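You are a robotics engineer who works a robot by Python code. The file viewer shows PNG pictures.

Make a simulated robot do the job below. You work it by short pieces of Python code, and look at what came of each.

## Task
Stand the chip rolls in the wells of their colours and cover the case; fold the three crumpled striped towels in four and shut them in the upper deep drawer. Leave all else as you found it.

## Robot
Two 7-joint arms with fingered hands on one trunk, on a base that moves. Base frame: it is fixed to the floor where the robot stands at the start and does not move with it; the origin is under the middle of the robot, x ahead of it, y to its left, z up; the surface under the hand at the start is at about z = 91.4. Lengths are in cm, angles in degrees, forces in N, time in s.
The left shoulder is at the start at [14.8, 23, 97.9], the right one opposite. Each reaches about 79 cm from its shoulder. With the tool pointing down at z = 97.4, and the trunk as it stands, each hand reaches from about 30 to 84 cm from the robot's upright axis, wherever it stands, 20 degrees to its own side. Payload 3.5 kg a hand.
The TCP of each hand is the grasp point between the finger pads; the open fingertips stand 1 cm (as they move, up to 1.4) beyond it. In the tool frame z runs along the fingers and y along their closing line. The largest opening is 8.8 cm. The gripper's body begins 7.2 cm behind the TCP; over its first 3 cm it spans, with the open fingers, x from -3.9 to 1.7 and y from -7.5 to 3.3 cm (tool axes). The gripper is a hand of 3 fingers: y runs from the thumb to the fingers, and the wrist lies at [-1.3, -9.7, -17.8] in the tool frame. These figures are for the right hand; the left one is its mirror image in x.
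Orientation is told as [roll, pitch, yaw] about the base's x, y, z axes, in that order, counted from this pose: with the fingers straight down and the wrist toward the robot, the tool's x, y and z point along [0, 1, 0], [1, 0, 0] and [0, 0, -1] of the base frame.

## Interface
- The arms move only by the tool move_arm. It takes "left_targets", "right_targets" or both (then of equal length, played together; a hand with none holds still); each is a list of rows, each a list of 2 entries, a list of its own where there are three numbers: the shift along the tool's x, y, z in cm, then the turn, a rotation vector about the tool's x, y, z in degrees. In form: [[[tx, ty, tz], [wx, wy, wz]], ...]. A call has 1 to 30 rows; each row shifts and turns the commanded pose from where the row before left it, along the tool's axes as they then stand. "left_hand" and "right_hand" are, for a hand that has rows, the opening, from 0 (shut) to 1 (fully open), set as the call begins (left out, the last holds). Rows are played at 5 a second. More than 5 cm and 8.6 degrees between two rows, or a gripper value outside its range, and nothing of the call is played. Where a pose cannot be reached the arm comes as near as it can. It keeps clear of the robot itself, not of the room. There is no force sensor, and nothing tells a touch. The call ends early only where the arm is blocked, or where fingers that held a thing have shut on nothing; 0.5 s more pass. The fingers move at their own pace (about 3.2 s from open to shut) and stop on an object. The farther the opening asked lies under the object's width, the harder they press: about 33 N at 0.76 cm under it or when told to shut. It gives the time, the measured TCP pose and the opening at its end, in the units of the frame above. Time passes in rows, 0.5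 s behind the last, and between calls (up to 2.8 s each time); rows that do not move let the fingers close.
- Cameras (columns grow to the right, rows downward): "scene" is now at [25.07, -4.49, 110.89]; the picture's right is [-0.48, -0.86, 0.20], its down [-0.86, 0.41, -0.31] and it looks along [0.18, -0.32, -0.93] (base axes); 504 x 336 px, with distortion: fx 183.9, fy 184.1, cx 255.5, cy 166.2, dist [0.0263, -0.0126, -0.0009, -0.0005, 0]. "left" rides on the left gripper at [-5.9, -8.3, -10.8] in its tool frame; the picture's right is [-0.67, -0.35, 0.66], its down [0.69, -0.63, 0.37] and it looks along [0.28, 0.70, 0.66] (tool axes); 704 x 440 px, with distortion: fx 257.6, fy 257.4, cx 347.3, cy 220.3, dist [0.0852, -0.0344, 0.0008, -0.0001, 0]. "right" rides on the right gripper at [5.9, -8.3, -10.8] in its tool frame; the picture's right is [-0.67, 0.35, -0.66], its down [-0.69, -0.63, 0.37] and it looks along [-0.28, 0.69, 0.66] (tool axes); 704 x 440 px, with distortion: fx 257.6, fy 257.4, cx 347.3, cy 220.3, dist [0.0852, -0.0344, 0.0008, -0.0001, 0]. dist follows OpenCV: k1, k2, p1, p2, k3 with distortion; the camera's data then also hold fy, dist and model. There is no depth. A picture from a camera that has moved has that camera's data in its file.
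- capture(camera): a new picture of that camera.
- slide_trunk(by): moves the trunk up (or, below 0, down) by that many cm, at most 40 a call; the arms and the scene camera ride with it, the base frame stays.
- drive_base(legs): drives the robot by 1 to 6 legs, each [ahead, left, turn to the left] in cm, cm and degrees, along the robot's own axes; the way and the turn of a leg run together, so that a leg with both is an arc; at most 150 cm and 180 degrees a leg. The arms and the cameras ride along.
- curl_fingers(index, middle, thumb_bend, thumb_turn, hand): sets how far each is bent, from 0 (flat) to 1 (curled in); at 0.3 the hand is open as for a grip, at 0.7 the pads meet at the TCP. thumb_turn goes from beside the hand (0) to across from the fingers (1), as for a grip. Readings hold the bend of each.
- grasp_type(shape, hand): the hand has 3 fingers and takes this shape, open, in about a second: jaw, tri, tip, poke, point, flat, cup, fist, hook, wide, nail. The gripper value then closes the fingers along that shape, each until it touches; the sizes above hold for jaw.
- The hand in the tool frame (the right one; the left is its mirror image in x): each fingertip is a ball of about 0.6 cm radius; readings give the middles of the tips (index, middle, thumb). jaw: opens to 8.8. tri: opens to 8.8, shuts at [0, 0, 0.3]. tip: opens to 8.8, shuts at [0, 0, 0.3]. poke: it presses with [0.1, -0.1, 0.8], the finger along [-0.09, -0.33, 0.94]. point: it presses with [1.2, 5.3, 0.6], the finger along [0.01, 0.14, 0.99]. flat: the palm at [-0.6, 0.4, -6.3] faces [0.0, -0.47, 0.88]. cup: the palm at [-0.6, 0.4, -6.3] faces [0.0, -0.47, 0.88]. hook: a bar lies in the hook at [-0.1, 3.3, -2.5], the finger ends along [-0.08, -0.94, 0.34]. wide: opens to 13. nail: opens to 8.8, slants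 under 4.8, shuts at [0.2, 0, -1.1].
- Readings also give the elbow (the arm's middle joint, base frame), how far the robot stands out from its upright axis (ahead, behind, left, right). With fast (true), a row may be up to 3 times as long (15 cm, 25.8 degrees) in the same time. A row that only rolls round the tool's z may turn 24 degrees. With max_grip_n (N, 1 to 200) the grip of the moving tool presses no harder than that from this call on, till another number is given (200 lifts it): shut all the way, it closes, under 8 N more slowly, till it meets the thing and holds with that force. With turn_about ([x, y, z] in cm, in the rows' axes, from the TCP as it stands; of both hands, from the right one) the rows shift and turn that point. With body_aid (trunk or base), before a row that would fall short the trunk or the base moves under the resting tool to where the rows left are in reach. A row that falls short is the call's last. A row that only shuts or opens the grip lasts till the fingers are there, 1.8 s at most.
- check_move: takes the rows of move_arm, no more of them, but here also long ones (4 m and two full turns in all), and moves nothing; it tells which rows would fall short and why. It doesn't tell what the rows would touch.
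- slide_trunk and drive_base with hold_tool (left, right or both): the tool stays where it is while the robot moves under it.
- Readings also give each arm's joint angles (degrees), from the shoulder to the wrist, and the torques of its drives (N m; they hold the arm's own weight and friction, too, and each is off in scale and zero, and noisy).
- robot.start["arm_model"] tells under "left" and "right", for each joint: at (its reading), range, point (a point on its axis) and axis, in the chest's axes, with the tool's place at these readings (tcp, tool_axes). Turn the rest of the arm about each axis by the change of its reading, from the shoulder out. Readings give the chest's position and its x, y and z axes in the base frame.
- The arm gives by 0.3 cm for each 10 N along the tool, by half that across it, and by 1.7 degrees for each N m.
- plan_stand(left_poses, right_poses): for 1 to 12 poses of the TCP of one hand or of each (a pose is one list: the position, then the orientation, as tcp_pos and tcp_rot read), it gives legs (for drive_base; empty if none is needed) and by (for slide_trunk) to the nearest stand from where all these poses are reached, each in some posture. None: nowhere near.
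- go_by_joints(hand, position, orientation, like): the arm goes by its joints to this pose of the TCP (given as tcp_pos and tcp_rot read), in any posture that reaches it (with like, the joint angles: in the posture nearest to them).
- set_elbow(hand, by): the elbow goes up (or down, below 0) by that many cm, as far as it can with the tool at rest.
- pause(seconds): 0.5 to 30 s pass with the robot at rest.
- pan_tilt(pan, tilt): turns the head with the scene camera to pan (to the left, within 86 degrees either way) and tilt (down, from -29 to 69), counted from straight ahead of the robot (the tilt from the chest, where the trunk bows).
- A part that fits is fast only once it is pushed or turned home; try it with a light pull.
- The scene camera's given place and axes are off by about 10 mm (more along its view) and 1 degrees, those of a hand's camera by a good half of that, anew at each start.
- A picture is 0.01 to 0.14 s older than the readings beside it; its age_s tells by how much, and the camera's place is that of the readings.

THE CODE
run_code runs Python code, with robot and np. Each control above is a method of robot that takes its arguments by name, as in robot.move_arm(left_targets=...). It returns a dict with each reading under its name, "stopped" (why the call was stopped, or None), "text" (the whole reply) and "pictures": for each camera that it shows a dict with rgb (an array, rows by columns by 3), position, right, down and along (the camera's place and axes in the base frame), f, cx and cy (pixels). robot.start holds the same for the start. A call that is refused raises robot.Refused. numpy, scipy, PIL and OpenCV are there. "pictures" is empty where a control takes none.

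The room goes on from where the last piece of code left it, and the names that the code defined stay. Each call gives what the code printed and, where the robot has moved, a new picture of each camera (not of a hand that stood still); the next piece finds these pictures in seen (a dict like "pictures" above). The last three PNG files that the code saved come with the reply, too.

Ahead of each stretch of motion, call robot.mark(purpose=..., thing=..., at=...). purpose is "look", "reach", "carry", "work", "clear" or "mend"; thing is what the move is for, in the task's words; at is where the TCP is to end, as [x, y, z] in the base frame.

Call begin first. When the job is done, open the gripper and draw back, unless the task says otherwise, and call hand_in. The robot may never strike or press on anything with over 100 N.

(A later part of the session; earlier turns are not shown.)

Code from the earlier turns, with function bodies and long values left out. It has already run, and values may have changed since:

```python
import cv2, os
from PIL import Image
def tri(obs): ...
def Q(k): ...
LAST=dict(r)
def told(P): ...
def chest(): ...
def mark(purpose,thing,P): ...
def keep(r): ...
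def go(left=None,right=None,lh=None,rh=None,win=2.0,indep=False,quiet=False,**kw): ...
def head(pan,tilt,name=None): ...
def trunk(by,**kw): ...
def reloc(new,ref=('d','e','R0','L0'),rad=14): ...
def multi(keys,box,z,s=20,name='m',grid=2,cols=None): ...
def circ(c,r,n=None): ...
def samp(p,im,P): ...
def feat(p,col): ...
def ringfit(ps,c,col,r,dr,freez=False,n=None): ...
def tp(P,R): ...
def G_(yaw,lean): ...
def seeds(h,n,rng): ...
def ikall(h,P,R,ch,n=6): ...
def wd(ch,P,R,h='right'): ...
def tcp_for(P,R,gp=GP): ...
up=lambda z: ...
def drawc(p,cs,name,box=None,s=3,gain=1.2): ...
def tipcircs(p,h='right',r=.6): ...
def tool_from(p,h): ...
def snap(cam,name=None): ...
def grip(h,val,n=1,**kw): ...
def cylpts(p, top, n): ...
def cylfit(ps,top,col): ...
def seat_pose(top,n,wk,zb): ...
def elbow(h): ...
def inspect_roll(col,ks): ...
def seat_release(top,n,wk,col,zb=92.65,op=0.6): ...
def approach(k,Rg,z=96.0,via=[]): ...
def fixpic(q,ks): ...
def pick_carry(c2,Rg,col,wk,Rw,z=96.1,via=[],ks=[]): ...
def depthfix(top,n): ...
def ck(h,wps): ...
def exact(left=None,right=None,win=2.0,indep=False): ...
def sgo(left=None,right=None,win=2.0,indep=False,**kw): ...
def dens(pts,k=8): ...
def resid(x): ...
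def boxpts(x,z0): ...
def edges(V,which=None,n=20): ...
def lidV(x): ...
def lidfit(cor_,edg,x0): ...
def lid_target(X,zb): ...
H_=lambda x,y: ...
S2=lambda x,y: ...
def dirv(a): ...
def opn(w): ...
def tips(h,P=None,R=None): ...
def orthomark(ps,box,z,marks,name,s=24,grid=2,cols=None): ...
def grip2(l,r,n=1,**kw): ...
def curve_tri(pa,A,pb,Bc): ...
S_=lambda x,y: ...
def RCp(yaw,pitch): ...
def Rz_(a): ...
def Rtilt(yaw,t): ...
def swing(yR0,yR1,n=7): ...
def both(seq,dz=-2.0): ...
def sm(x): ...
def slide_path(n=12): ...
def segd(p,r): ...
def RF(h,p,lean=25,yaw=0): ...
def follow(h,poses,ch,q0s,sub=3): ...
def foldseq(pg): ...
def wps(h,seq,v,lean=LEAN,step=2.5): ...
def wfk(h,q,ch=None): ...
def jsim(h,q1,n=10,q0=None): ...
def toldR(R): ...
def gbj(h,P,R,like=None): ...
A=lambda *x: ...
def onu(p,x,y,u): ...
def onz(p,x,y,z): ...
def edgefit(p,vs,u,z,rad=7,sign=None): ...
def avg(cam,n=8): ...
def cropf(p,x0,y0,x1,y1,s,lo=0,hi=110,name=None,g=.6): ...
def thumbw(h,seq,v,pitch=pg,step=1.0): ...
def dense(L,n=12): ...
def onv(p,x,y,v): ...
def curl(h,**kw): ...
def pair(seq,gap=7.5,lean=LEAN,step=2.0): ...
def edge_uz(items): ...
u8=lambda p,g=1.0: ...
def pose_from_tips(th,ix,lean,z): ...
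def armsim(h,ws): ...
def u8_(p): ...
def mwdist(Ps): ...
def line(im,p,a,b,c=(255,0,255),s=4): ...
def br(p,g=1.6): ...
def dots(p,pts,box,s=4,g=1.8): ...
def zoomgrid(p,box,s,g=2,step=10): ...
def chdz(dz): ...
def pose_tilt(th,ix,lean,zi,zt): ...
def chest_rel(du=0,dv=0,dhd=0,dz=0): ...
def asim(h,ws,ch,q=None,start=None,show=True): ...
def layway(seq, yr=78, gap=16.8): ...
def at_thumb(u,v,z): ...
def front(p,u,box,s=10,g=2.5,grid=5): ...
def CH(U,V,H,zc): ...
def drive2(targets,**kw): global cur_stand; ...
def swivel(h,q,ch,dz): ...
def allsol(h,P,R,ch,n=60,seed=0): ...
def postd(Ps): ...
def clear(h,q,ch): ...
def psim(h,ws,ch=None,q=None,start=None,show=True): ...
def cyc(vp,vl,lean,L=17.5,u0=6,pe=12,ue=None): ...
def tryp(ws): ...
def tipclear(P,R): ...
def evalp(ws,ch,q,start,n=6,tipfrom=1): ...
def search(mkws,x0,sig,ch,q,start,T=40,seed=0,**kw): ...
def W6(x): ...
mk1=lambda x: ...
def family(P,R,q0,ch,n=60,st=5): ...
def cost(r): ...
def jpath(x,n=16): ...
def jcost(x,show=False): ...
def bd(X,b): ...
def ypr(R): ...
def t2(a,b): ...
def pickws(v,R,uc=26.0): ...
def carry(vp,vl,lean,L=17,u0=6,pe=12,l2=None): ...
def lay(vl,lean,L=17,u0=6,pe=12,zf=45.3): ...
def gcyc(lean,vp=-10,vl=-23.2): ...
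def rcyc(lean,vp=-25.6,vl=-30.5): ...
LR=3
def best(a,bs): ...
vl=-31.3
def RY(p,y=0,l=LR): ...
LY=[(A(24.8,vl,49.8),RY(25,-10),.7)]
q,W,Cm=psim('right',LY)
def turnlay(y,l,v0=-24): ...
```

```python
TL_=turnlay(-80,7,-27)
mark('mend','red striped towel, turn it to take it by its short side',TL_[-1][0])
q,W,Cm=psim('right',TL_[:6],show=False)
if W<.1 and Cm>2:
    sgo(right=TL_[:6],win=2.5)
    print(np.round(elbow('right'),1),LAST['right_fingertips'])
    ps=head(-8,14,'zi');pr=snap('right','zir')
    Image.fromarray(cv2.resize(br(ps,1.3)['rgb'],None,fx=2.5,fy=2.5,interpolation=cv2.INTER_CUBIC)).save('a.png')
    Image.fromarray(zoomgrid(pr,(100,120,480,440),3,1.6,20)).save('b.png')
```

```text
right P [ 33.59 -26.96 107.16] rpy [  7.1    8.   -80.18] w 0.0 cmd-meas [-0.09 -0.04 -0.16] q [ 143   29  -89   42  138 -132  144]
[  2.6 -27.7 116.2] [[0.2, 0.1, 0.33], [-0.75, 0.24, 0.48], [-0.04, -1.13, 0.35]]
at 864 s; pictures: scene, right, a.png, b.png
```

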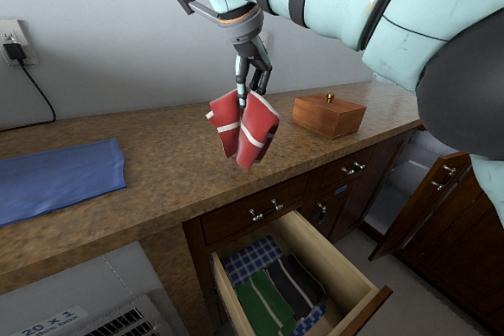

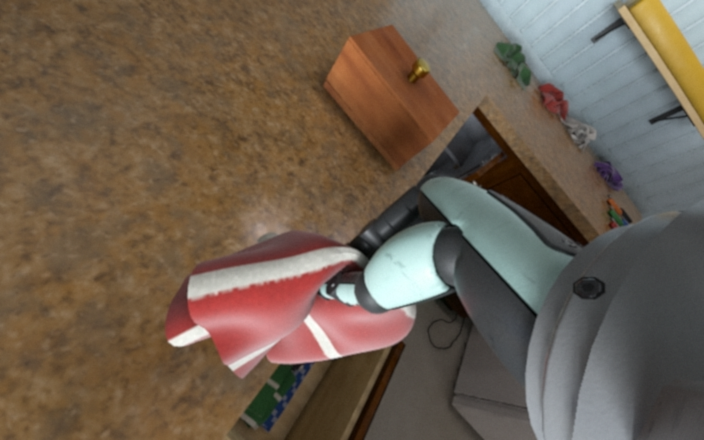

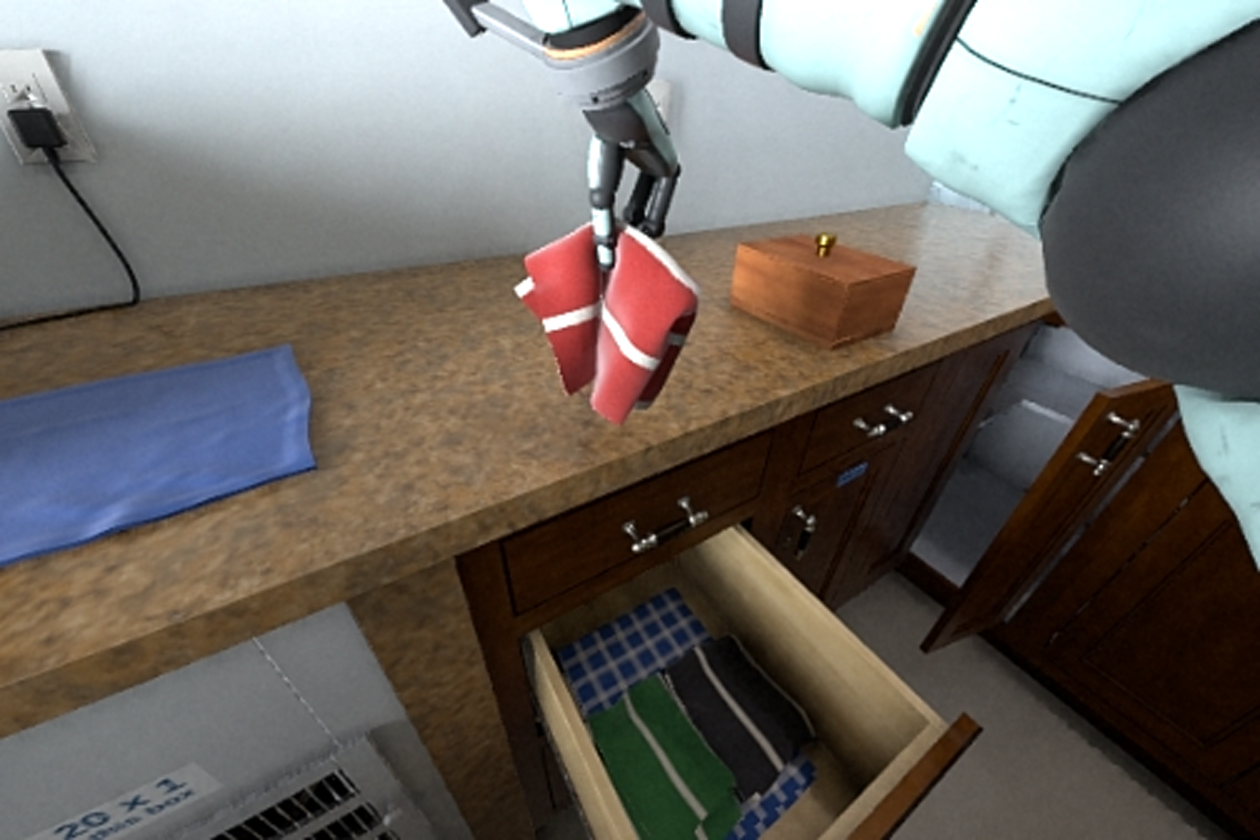

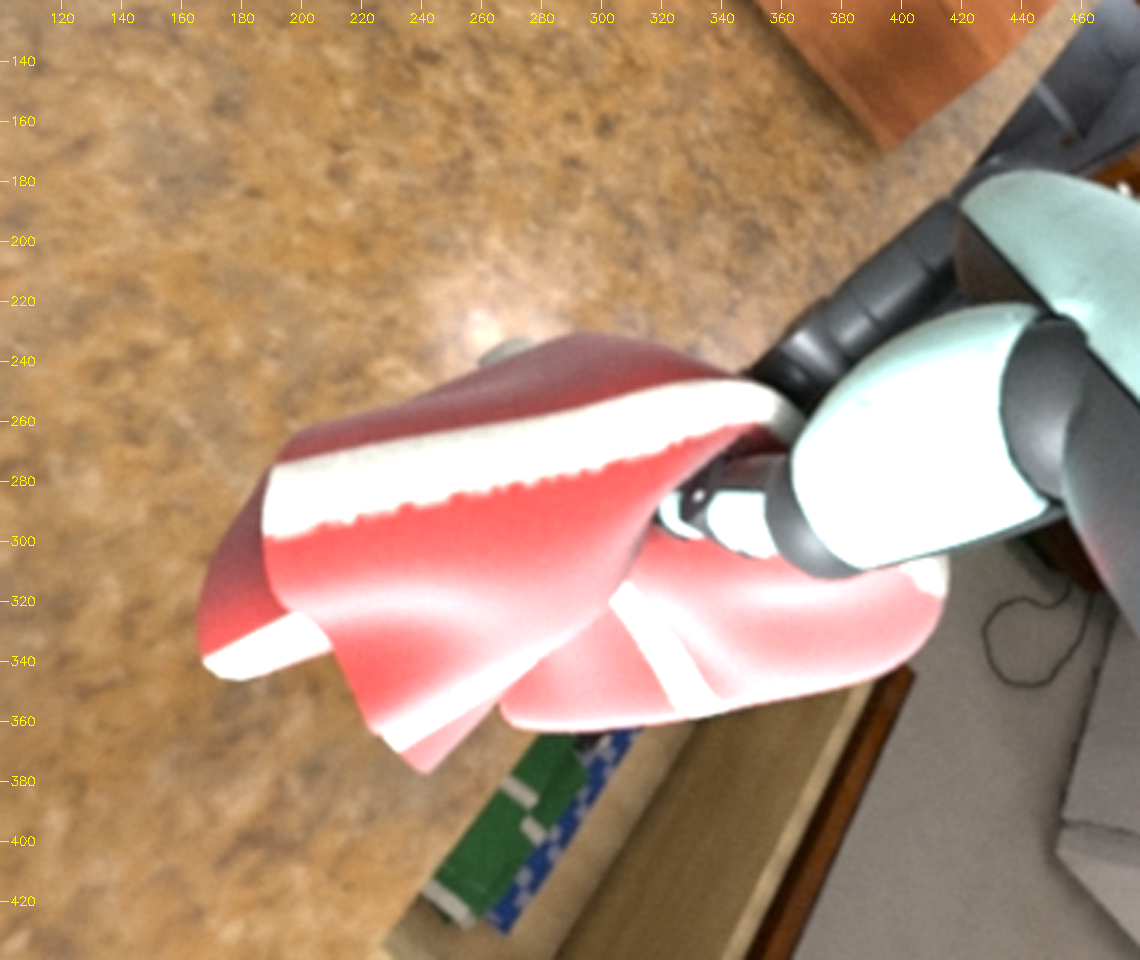

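```python
ws=[(A(33,-28,104.3),RY(12,-80,7),1.0),(A(33,-35.5,100.3),RY(16,-80,7),1.0),(A(33,-41.5,93.9),RY(18,-80,6),.9)]
q,W,Cm=psim('right',ws)
if W<.1 and Cm>2:
    sgo(right=ws,win=1.5)
    ps=snap('scene','zj');pr=snap('right','zjr')
    Image.fromarray(zoomgrid(avg('scene',4),(220,90,350,200),9,1.5,10)).save('a.png')
    Image.fromarray(zoomgrid(pr,(100,120,480,440),3,1.3,20)).save('b.png')
    orthomark([br(pr,1.3),br(ps,1.4)],(22,46,-50,-24),92.6,[],'c',s=24,grid=2)
```

```text
[ 33.  -28.  104.3] [ 139   34  -88   49  138 -128  144] el [  2. -31. 115.] 0.01 [(13.3, 'up', 'post'), (19.5, 'back', 'slab')]
[ 33.  -35.5 100.3] [ 132   41  -85   50  131 -121  134] el [  1. -35. 112.] 0.02 [(12.8, 'back', 'slab'), (13.3, 'up', 'post')]
[ 33.  -41.5  93.9] [ 123   45  -84   48  123 -113  124] el [  1. -38. 108.] 0.02 [(6.3, 'back', 'slab'), (10.3, 'back', 'cab')]
right P [ 32.94 -41.62  94.06] rpy [  6.3   18.   -80.08] w 0.0 cmd-meas [ 0.06  0.12 -0.16] q [ 124   46  -84   51  124 -113  125]
at 870 s; pictures: scene, right, a.png, b.png, c.png
```

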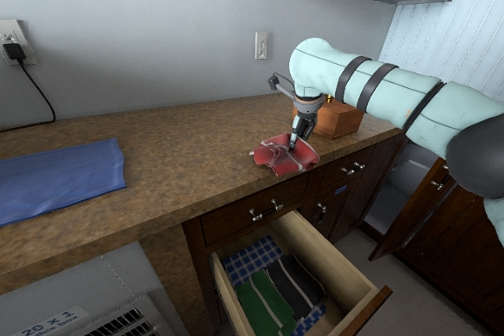

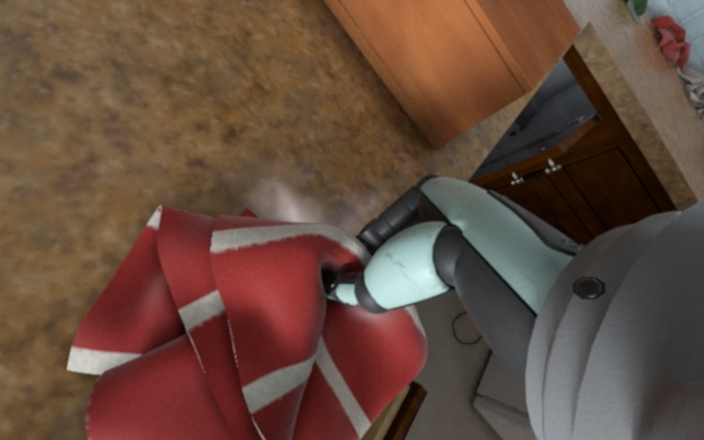

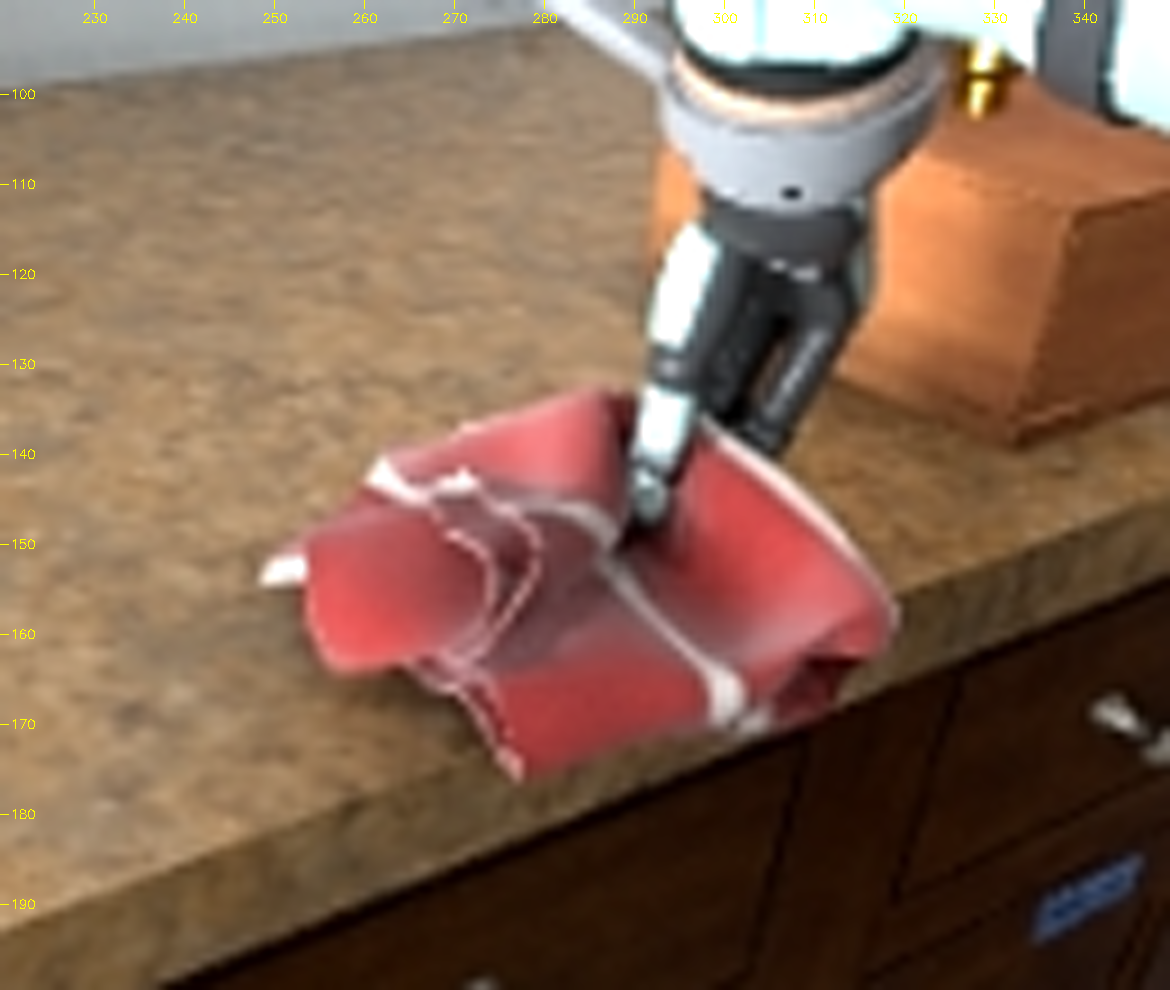

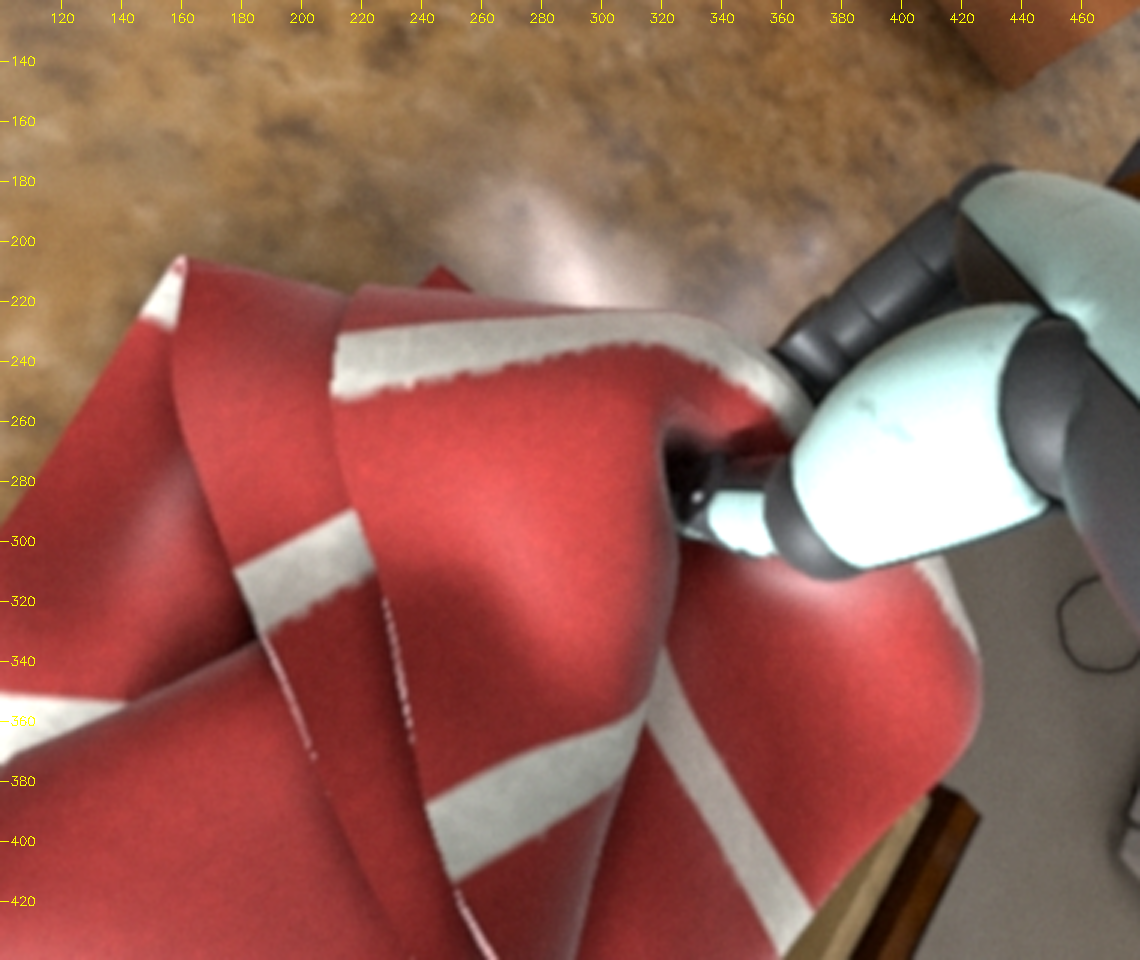

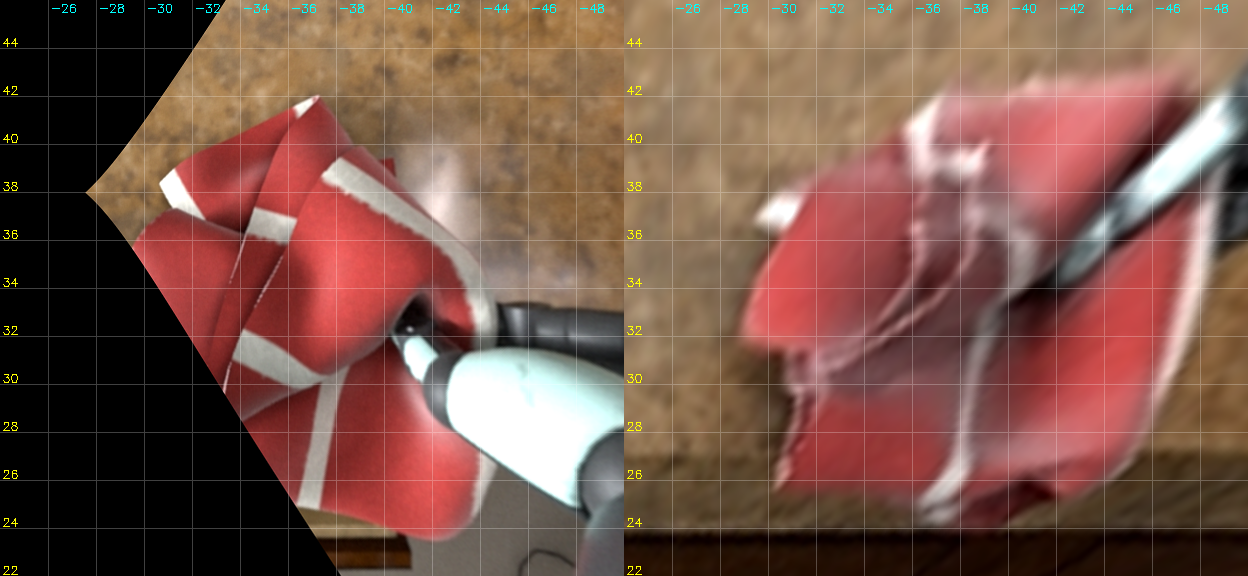

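```python
mark('clear','red striped towel',A(31,-43,101))
REL=[(A(33.1,-43.3,94.4),RY(16,-80,6),.25)];UPW=[(A(33,-43.5,99),RY(12,-80,6),1.2),(A(29,-42,102),RY(4,-68,5),1.6)]
q,W,Cm=psim('right',REL+UPW)
if W<.1 and Cm>2:
    sgo(right=REL,rh=opn(4.6),win=1.0,quiet=True);sgo(right=UPW,win=1.5)
    ps=snap('scene','zk');pr=snap('right','zkr')
    Image.fromarray(zoomgrid(avg('scene',4),(220,90,350,200),9,1.5,10)).save('a.png')
    Image.fromarray(zoomgrid(pr,(60,120,440,440),3,1.3,20)).save('b.png')
    orthomark([br(pr,1.3),br(ps,1.4)],(22,46,-50,-24),92.6,[],'c',s=24,grid=2)
```

```text
[ 33.1 -43.3  94.4] [ 123   45  -83   46  121 -112  121] el [  1. -38. 108.] 0.0 [(6.5, 'back', 'slab'), (10.5, 'back', 'cab')]
[ 33.  -43.5  99. ] [ 128   43  -84   42  121 -117  120] el [  1. -37. 110.] 0.01 [(7.5, 'back', 'slab'), (11.5, 'back', 'cab')]
[ 29. -42. 102.] [ 131   56  -84   69  118 -117  121] el [ -4. -41. 113.] 0.02 [(12.1, 'back', 'slab'), (13.3, 'up', 'post')]
right P [ 28.87 -42.07 102.15] rpy [  5.     3.9  -68.08] w 4.46 cmd-meas [ 0.13  0.07 -0.15] q [ 131   57  -83   70  118 -118  123]
at 874 s; pictures: scene, right, a.png, b.png, c.png
```

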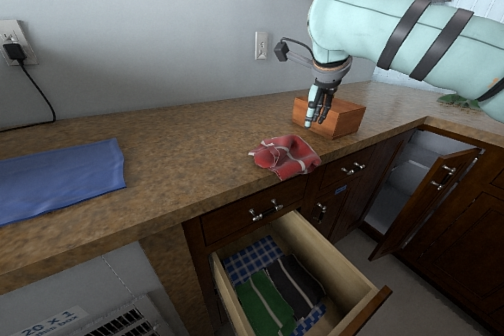

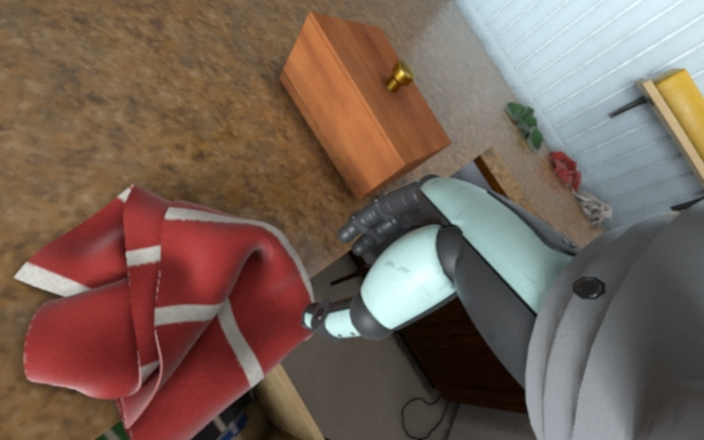

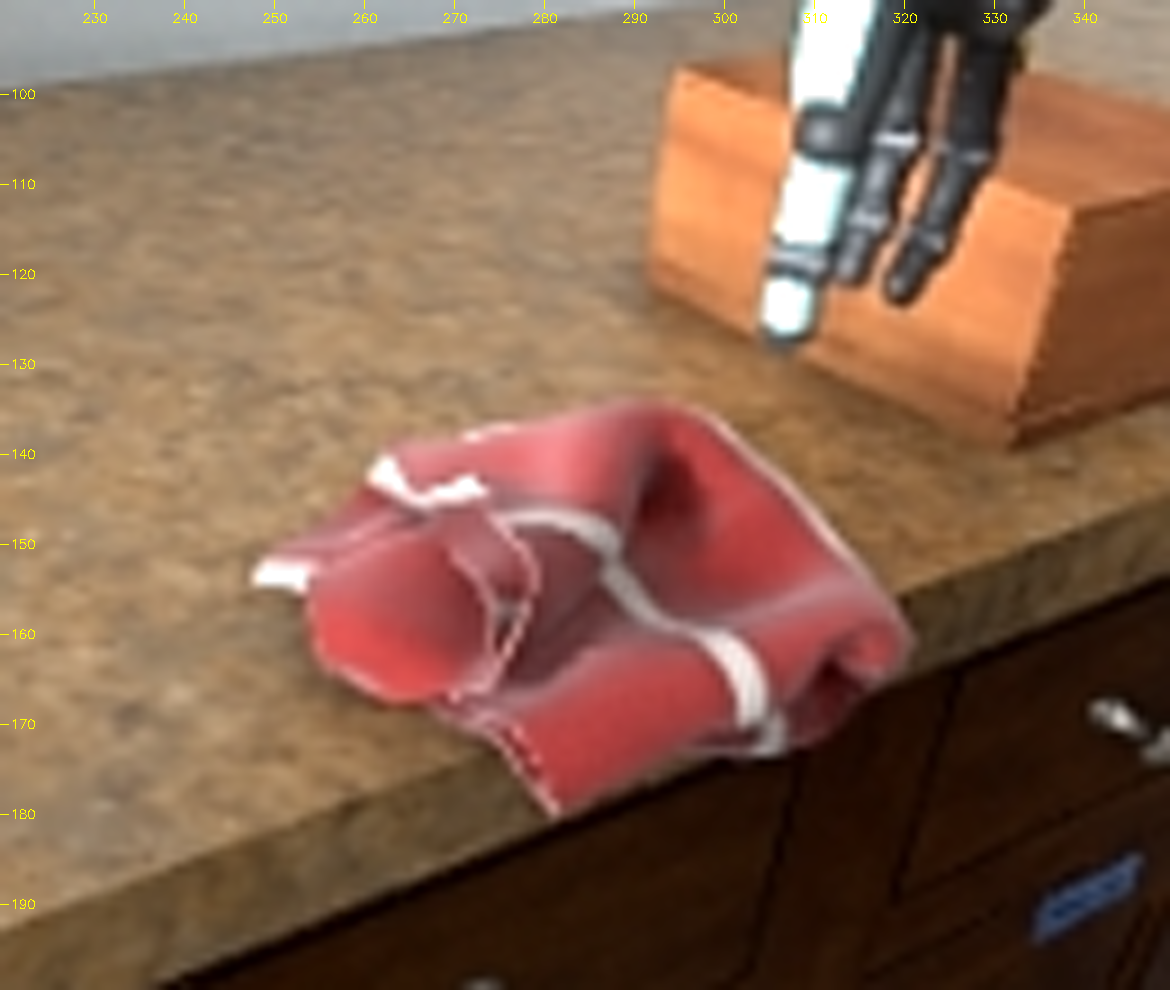

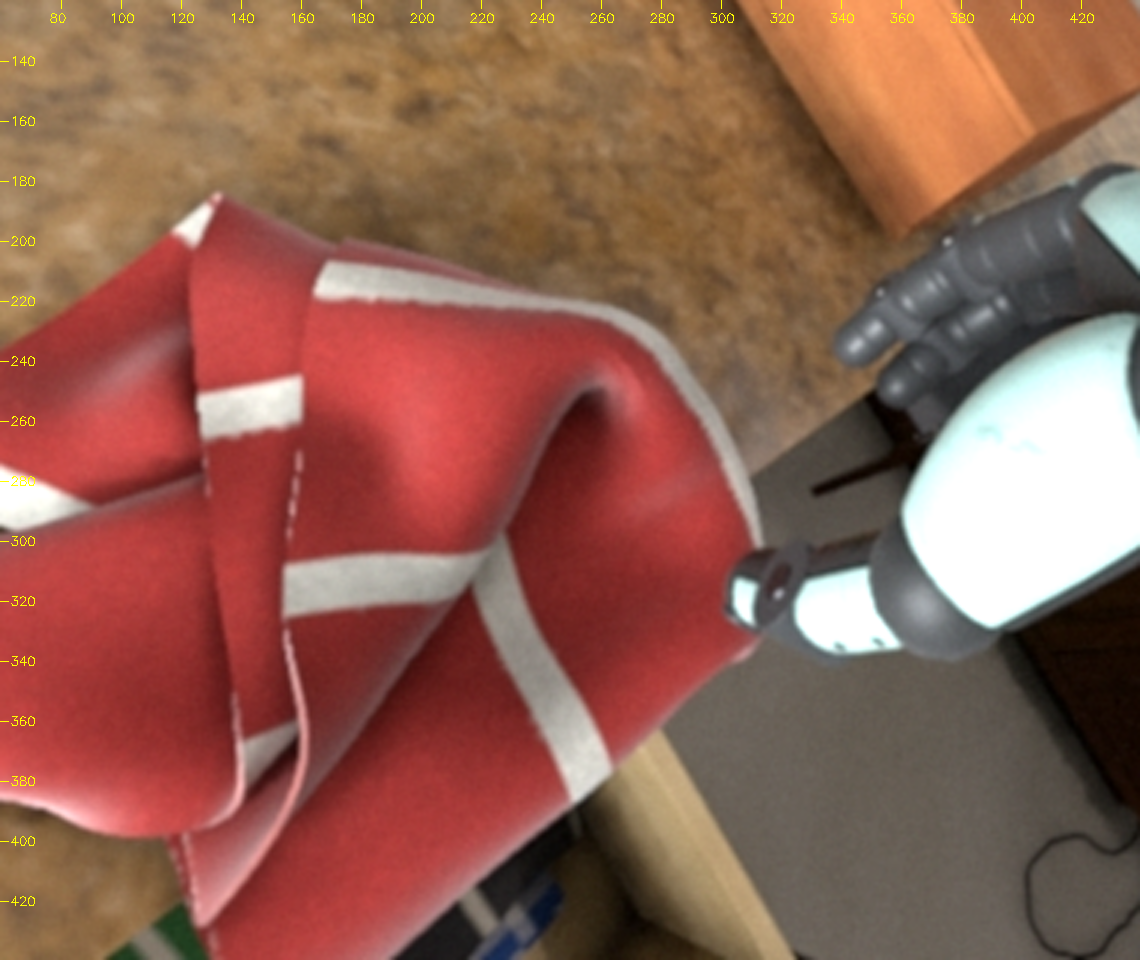

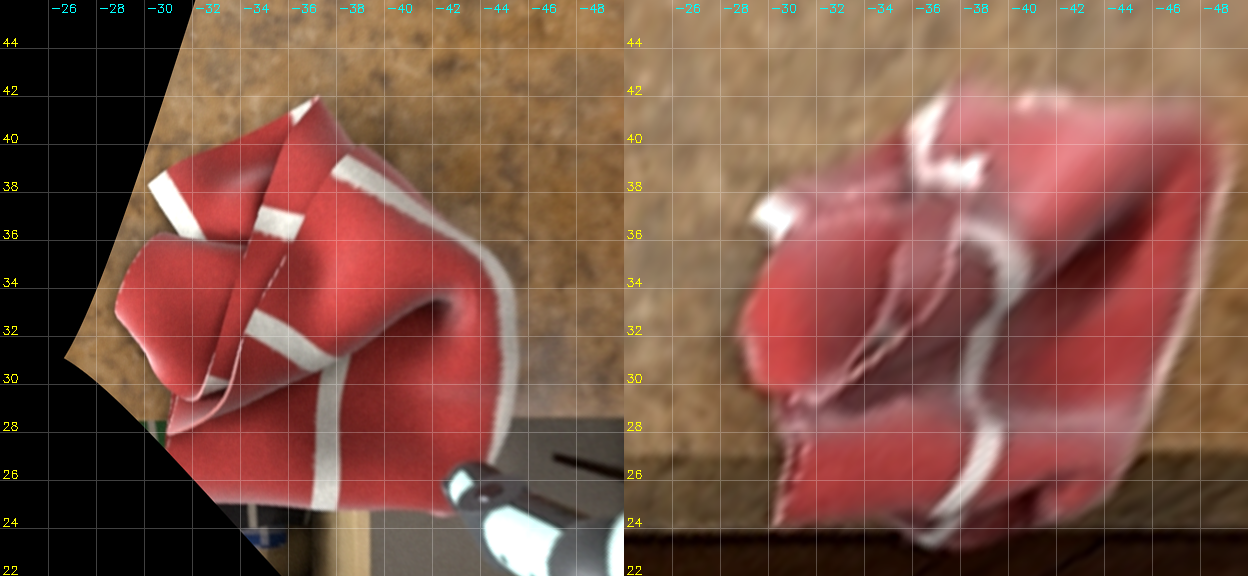

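```python
LR=0;Rq=RF('right',-74,LR)
ws=[(A(21,-40,101),RY(-10,-35,3),2.5),(A(17.5,-38.5,94),RY(-45,-8,0),2.5),(A(19.5,-37.5,89.8),Rq,2.5)]
q,W,Cm=psim('right',ws)
mark('reach','red striped towel',ws[-1][0])
if W<.1 and Cm>2:
    sgo(right=ws,rh=opn(5.4),win=2.5);print(np.round(elbow('right'),1))
    ps=snap('scene','zl');pr=snap('right','zlr')
    Image.fromarray(zoomgrid(avg('scene',4),(240,120,350,210),10,1.6,10)).save('a.png')
    Image.fromarray(zoomgrid(avg('right',4),(180,140,480,400),4,2.2,20)).save('b.png')
```

```text
[ 21. -40. 101.] [121  81 -71 110 101 -97  99] el [-15. -48. 110.] 0.0 [(13.1, 'up', 'post'), (16.0, 'back', 'slab')]
[ 17.5 -38.5  94. ] [ 87 103 -67 139  17 -48 113] el [-27. -50. 106.] 0.01 [(8.9, 'up', 'post'), (12.9, 'fore', 'post')]
[ 19.5 -37.5  89.8] [ 63  88 -67 127 -49 -64 158] el [-23. -51.  97.] 0.0 [(9.0, 'up', 'post'), (13.2, 'fore', 'post')]
right P [ 19.52 -37.57  89.9 ] rpy [ -0.3  -73.9    0.22] w 5.43 cmd-meas [-0.02  0.07 -0.1 ] q [ 64  88 -68 128 -48 -65 157]
[-23.4 -51.4  97.4]
at 879 s; pictures: scene, right, a.png, b.png
```

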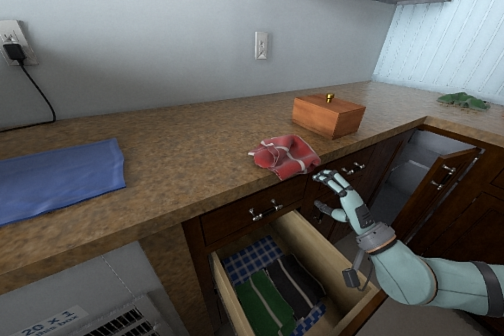

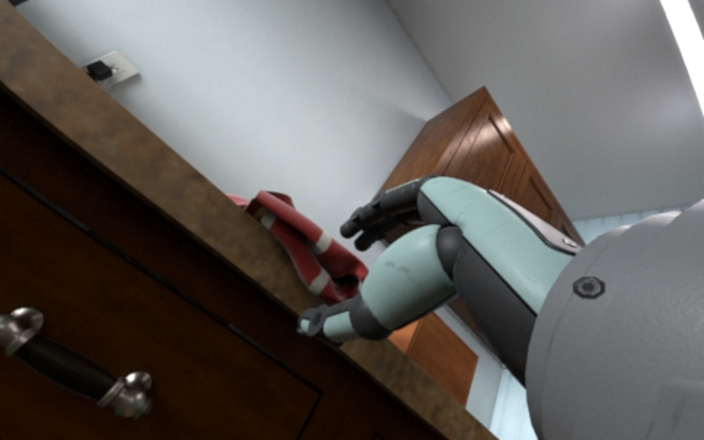

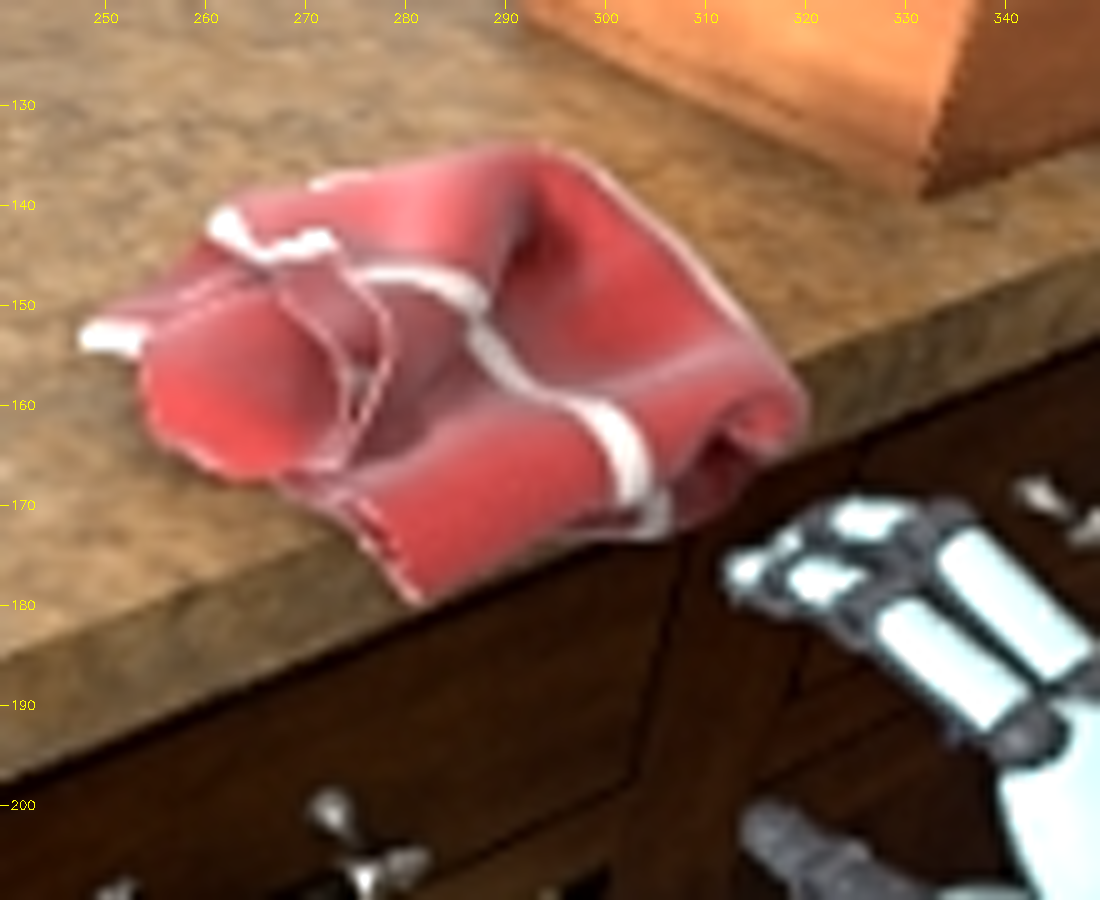

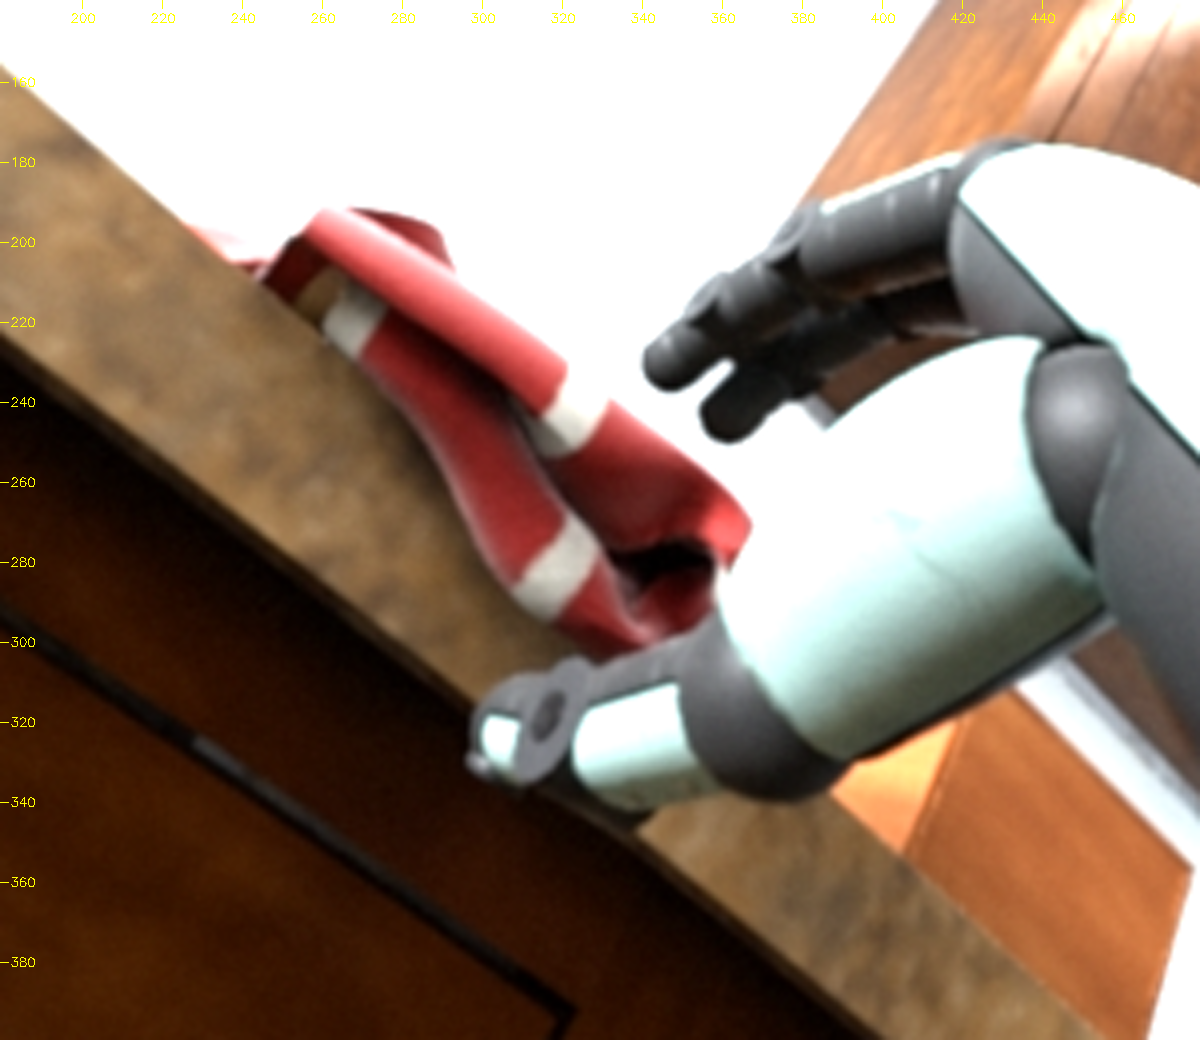

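```python
s_,h_=Q('zl'),Q('zlr')
print('upper stripe',t2((303,169),(324,242)),'upper left end',t2((281,179.5),(259,195)))
for b in((313,291),(318,283),(324,276)):print('lower stripe',t2((305,172.5),b))
print('upper via top view',tri([(Q('zkr'),256,382),(h_,326,238)]))
for u in(26,27,28.3):print(u,onu(h_,313,292,u),onu(h_,265,225,u),onu(h_,335,302,u))
vp=-37.8
CY=[(A(23.5,vp,91.3),Rq),(A(27.1,vp,91.5),Rq),(A(27.1,vp,95),RF('right',-68,LR)),(A(26.5,vp,100),RF('right',-55,LR)),(A(24,vp,105),RF('right',-43,LR)),(A(20,vp,107.5),RF('right',-33,LR)),(A(15,-35,101),RF('right',-22,LR)),(A(13.5,-33,85),RF('right',-5,LR)),(A(12.5,-33,70),RF('right',10,LR)),(A(12,-33,65),RF('right',15,LR)),(A(19,-33,60),RF('right',18,LR)),(A(26,-33,49.5),RF('right',20,LR))]
psim('right',CY);print();psim('right',CY,q=swivel('right',LAST['right_joint angles'],chest(),-10))
```

```text
upper stripe (array([ 24.7 , -37.4 ,  92.63]), 0.03) upper left end (array([ 24.92, -31.14,  91.86]), 0.07)
lower stripe (array([ 26.19, -39.93,  89.56]), 0.31)
lower stripe (array([ 25.71, -39.54,  90.1 ]), 0.14)
lower stripe (array([ 25.25, -39.24,  90.61]), 0.08)
upper via top view (array([ 24.94, -37.34,  93.08]), [0.04164745512471017, 0.04164745512470544])
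26 [ 26.   -39.62  89.27] [ 26.   -33.09  90.82] [ 26.   -41.83  89.83]
27 [ 27.   -40.03  89.5 ] [ 27.   -33.18  91.12] [ 27.   -42.35  90.09]
28.3 [ 28.3  -40.57  89.79] [ 28.3  -33.3   91.51] [ 28.3  -43.03  90.41]
[ 23.5 -37.8  91.3] [ 69  83 -67 121 -46 -59 154] el [-21. -51.  96.] 0.01 [(9.2, 'back', 'slab'), (11.7, 'up', 'post')]
[ 27.1 -37.8  91.5] [ 73  77 -68 115 -46 -56 152] el [-18. -51.  95.] 0.0 [(5.8, 'back', 'slab'), (10.0, 'back', 'cab')]
[ 27.1 -37.8  95. ] [ 81  82 -68 119 -32 -48 143] el [-18. -51.  99.] 0.02 [(5.9, 'back', 'slab'), (10.3, 'back', 'cab')]
[ 26.5 -37.8 100. ] [102  90 -77 121   3 -35 117] el [-20. -50. 105.] 0.0 [(8.1, 'back', 'slab'), (11.6, 'collar', 'slab')]
[ 24.  -37.8 105. ] [130  94 -93 120  52 -31  79] el [-22. -49. 111.] 0.01 [(11.9, 'up', 'post'), (16.3, 'fore', 'post')]
[ 20.  -37.8 107.5] [143  98 -97 118  89 -42  54] el [-25. -48. 112.] 0.01 [(10.3, 'up', 'post'), (13.7, 'fore', 'post')]
[ 15. -35. 101.] [144 102 -99 130  94 -52  60] el [-26. -48. 111.] 0.01 [(8.9, 'up', 'post'), (12.2, 'fore', 'post')]
[ 13.5 -33.   85. ] [ 130   92 -108  135   78  -51   73] el [-21. -49. 110.] 0.0 [(9.1, 'up', 'post'), (12.5, 'fore', 'post')]
[ 12.5 -33.   70. ] [ 113   76 -114  124   67  -47   78] el [-13. -49. 105.] 0.0 [(10.7, 'back', 'hndl'), (12.4, 'back', 'rwall')]
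[ 12. -33.  65.] [ 108   70 -116  118   67  -45   77] el [-10. -48. 103.] 0.01 [(8.9, 'cam', 'front'), (9.2, 'collar', 'front')]
[ 19. -33.  60.] [ 105   53 -116   95   81  -39   63] el [ -3. -45.  99.] 0.0 [(6.5, 'back', 'cab'), (6.7, 'collar', 'hndl')]
[ 26.  -33.   49.5] [  89   31 -108   52  103  -37   31] el [  1. -37.  88.] 0.02 [(2.9, 'collar', 'cab'), (3.5, 'wr', 'cab')]

[ 23.5 -37.8  91.3] [ 42  68 -30 120 -50 -36 131] el [-23. -49.  87.] 0.01 [(8.4, 'up', 'post'), (12.5, 'back', 'slab')]
[ 27.1 -37.8  91.5] [ 49  64 -34 114 -50 -34 129] el [-20. -49.  86.] 0.01 [(5.8, 'back', 'slab'), (10.0, 'back', 'cab')]
[ 27.1 -37.8  95. ] [ 59  73 -39 118 -26 -36 119] el [-19. -50.  92.] 0.03 [(5.9, 'back', 'slab'), (10.3, 'back', 'cab')]
[ 26.5 -37.8 100. ] [ 84  87 -54 121  13 -35 101] el [-20. -51. 102.] 0.0 [(8.1, 'back', 'slab'), (11.6, 'collar', 'slab')]
[ 24.  -37.8 105. ] [109  93 -69 119  59 -37  72] el [-22. -50. 108.] 0.01 [(12.1, 'up', 'post'), (13.1, 'back', 'slab')]
[ 20.  -37.8 107.5] [120  97 -70 118  91 -49  54] el [-24. -49. 110.] 0.0 [(11.0, 'up', 'post'), (15.0, 'fore', 'post')]
[ 15. -35. 101.] [120 102 -72 130  96 -57  60] el [-26. -49. 109.] 0.01 [(9.4, 'up', 'post'), (13.1, 'fore', 'post')]
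[ 13.5 -33.   85. ] [107  93 -82 135  82 -59  71] el [-21. -50. 107.] 0.0 [(9.7, 'up', 'post'), (13.4, 'fore', 'post')]
[ 12.5 -33.   70. ] [ 95  78 -91 124  73 -58  72] el [-15. -50. 101.] 0.0 [(10.7, 'back', 'hndl'), (12.4, 'back', 'rwall')]
[ 12. -33.  65.] [ 91  73 -94 118  72 -57  71] el [-13. -50.  98.] 0.01 [(8.9, 'cam', 'front'), (9.2, 'collar', 'front')]
[ 19. -33.  60.] [ 90  57 -94  95  80 -54  59] el [ -6. -46.  94.] 0.03 [(6.5, 'back', 'cab'), (6.7, 'collar', 'hndl')]
[ 26.  -33.   49.5] [ 82  32 -92  52  92 -46  32] el [ -1. -38.  86.] 0.01 [(2.9, 'collar', 'cab'), (3.5, 'wr', 'cab')]
at 879 s; pictures: none, as the robot has not moved
```

```python
vp=-38.6
ws=[(A(22.5,vp,91.5),Rq,1.0),(A(27.2,vp,91.7),Rq,.7)]
mark('reach','red striped towel',ws[-1][0])
sgo(right=ws,rh=opn(6.0),win=1.0);print(np.round(tips('right'),2))
ps=snap('scene','zm');pr=snap('right','zmr')
Image.fromarray(dots(ps,tips('right'),(240,120,350,210),10,1.6)).save('a.png')
Image.fromarray(dots(pr,tips('right'),(150,100,480,400),3,2.0)).save('b.png')
```

```text
right P [ 27.19 -38.63  91.8 ] rpy [ -0.2  -73.9    0.22] w 6.06 cmd-meas [ 0.01  0.03 -0.1 ] q [ 73  79 -67 115 -46 -55 153]
[[ 28.6  -38.16  95.1 ]
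 [ 28.44 -39.49  95.21]
 [ 26.49 -38.57  88.26]]
at 882 s; pictures: scene, right, a.png, b.png
```

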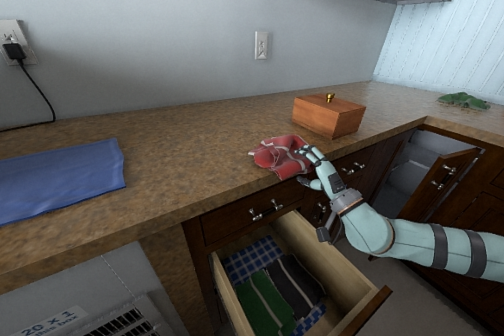

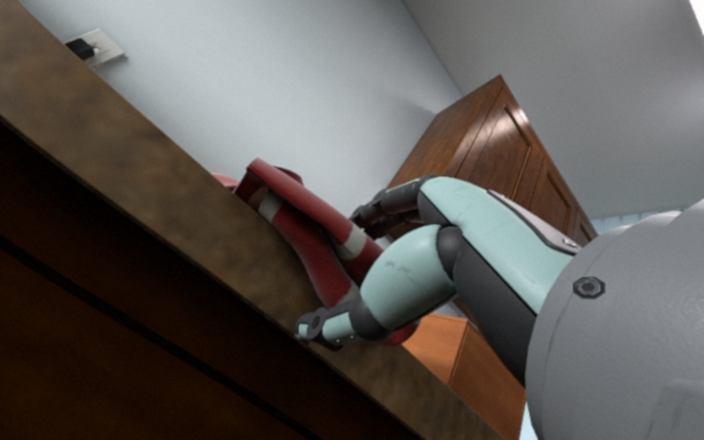

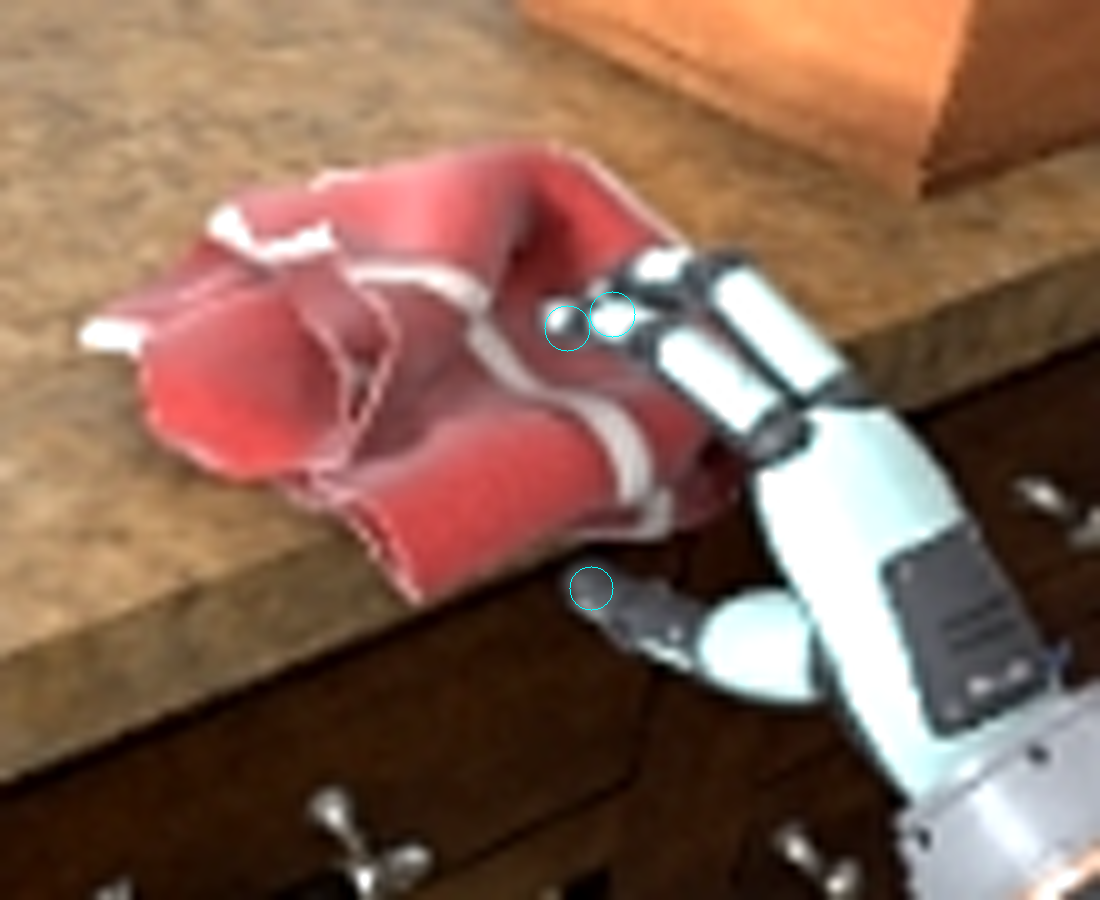

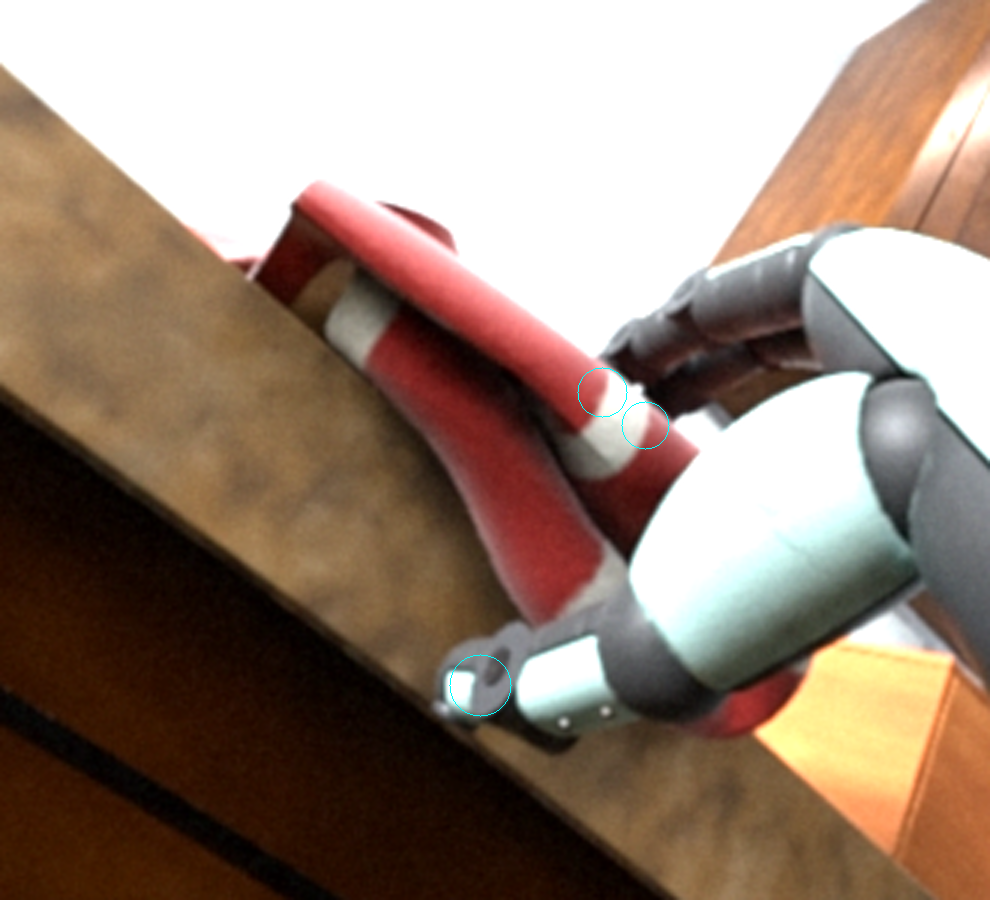

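```python
print(tri([(Q('zlr'),321,267),(Q('zmr'),351,281),(Q('zl'),305,171)]))
go(right=[(A(27.8,vp,91.9),Rq,.3)],win=1.0,quiet=True)
go(right=[(A(27.2,vp,92.6),Rq,.09)],rh=0,max_grip_n=14,win=1.0,quiet=True);grip('right',0);print(np.round(tips('right'),2))
ps=snap('scene','zn');pr=snap('right','znr')
Image.fromarray(dots(ps,tips('right'),(240,120,350,210),10,1.6)).save('a.png')
Image.fromarray(dots(pr,tips('right'),(150,100,480,400),3,2.0)).save('b.png')
```

```text
(array([ 25.29, -38.76,  91.1 ]), [0.10704854745282608, 0.11387606071998649, 0.2150299958985723])
right w 0.0 [[0.47, 0.32, 0.47], [-0.95, 0.39, 0.41], [-0.05, -1.11, 0.39]] t 888.2
[[ 27.72 -38.23  92.94]
 [ 27.68 -39.65  93.02]
 [ 27.25 -38.75  91.59]]
at 888 s; pictures: scene, right, a.png, b.png
```

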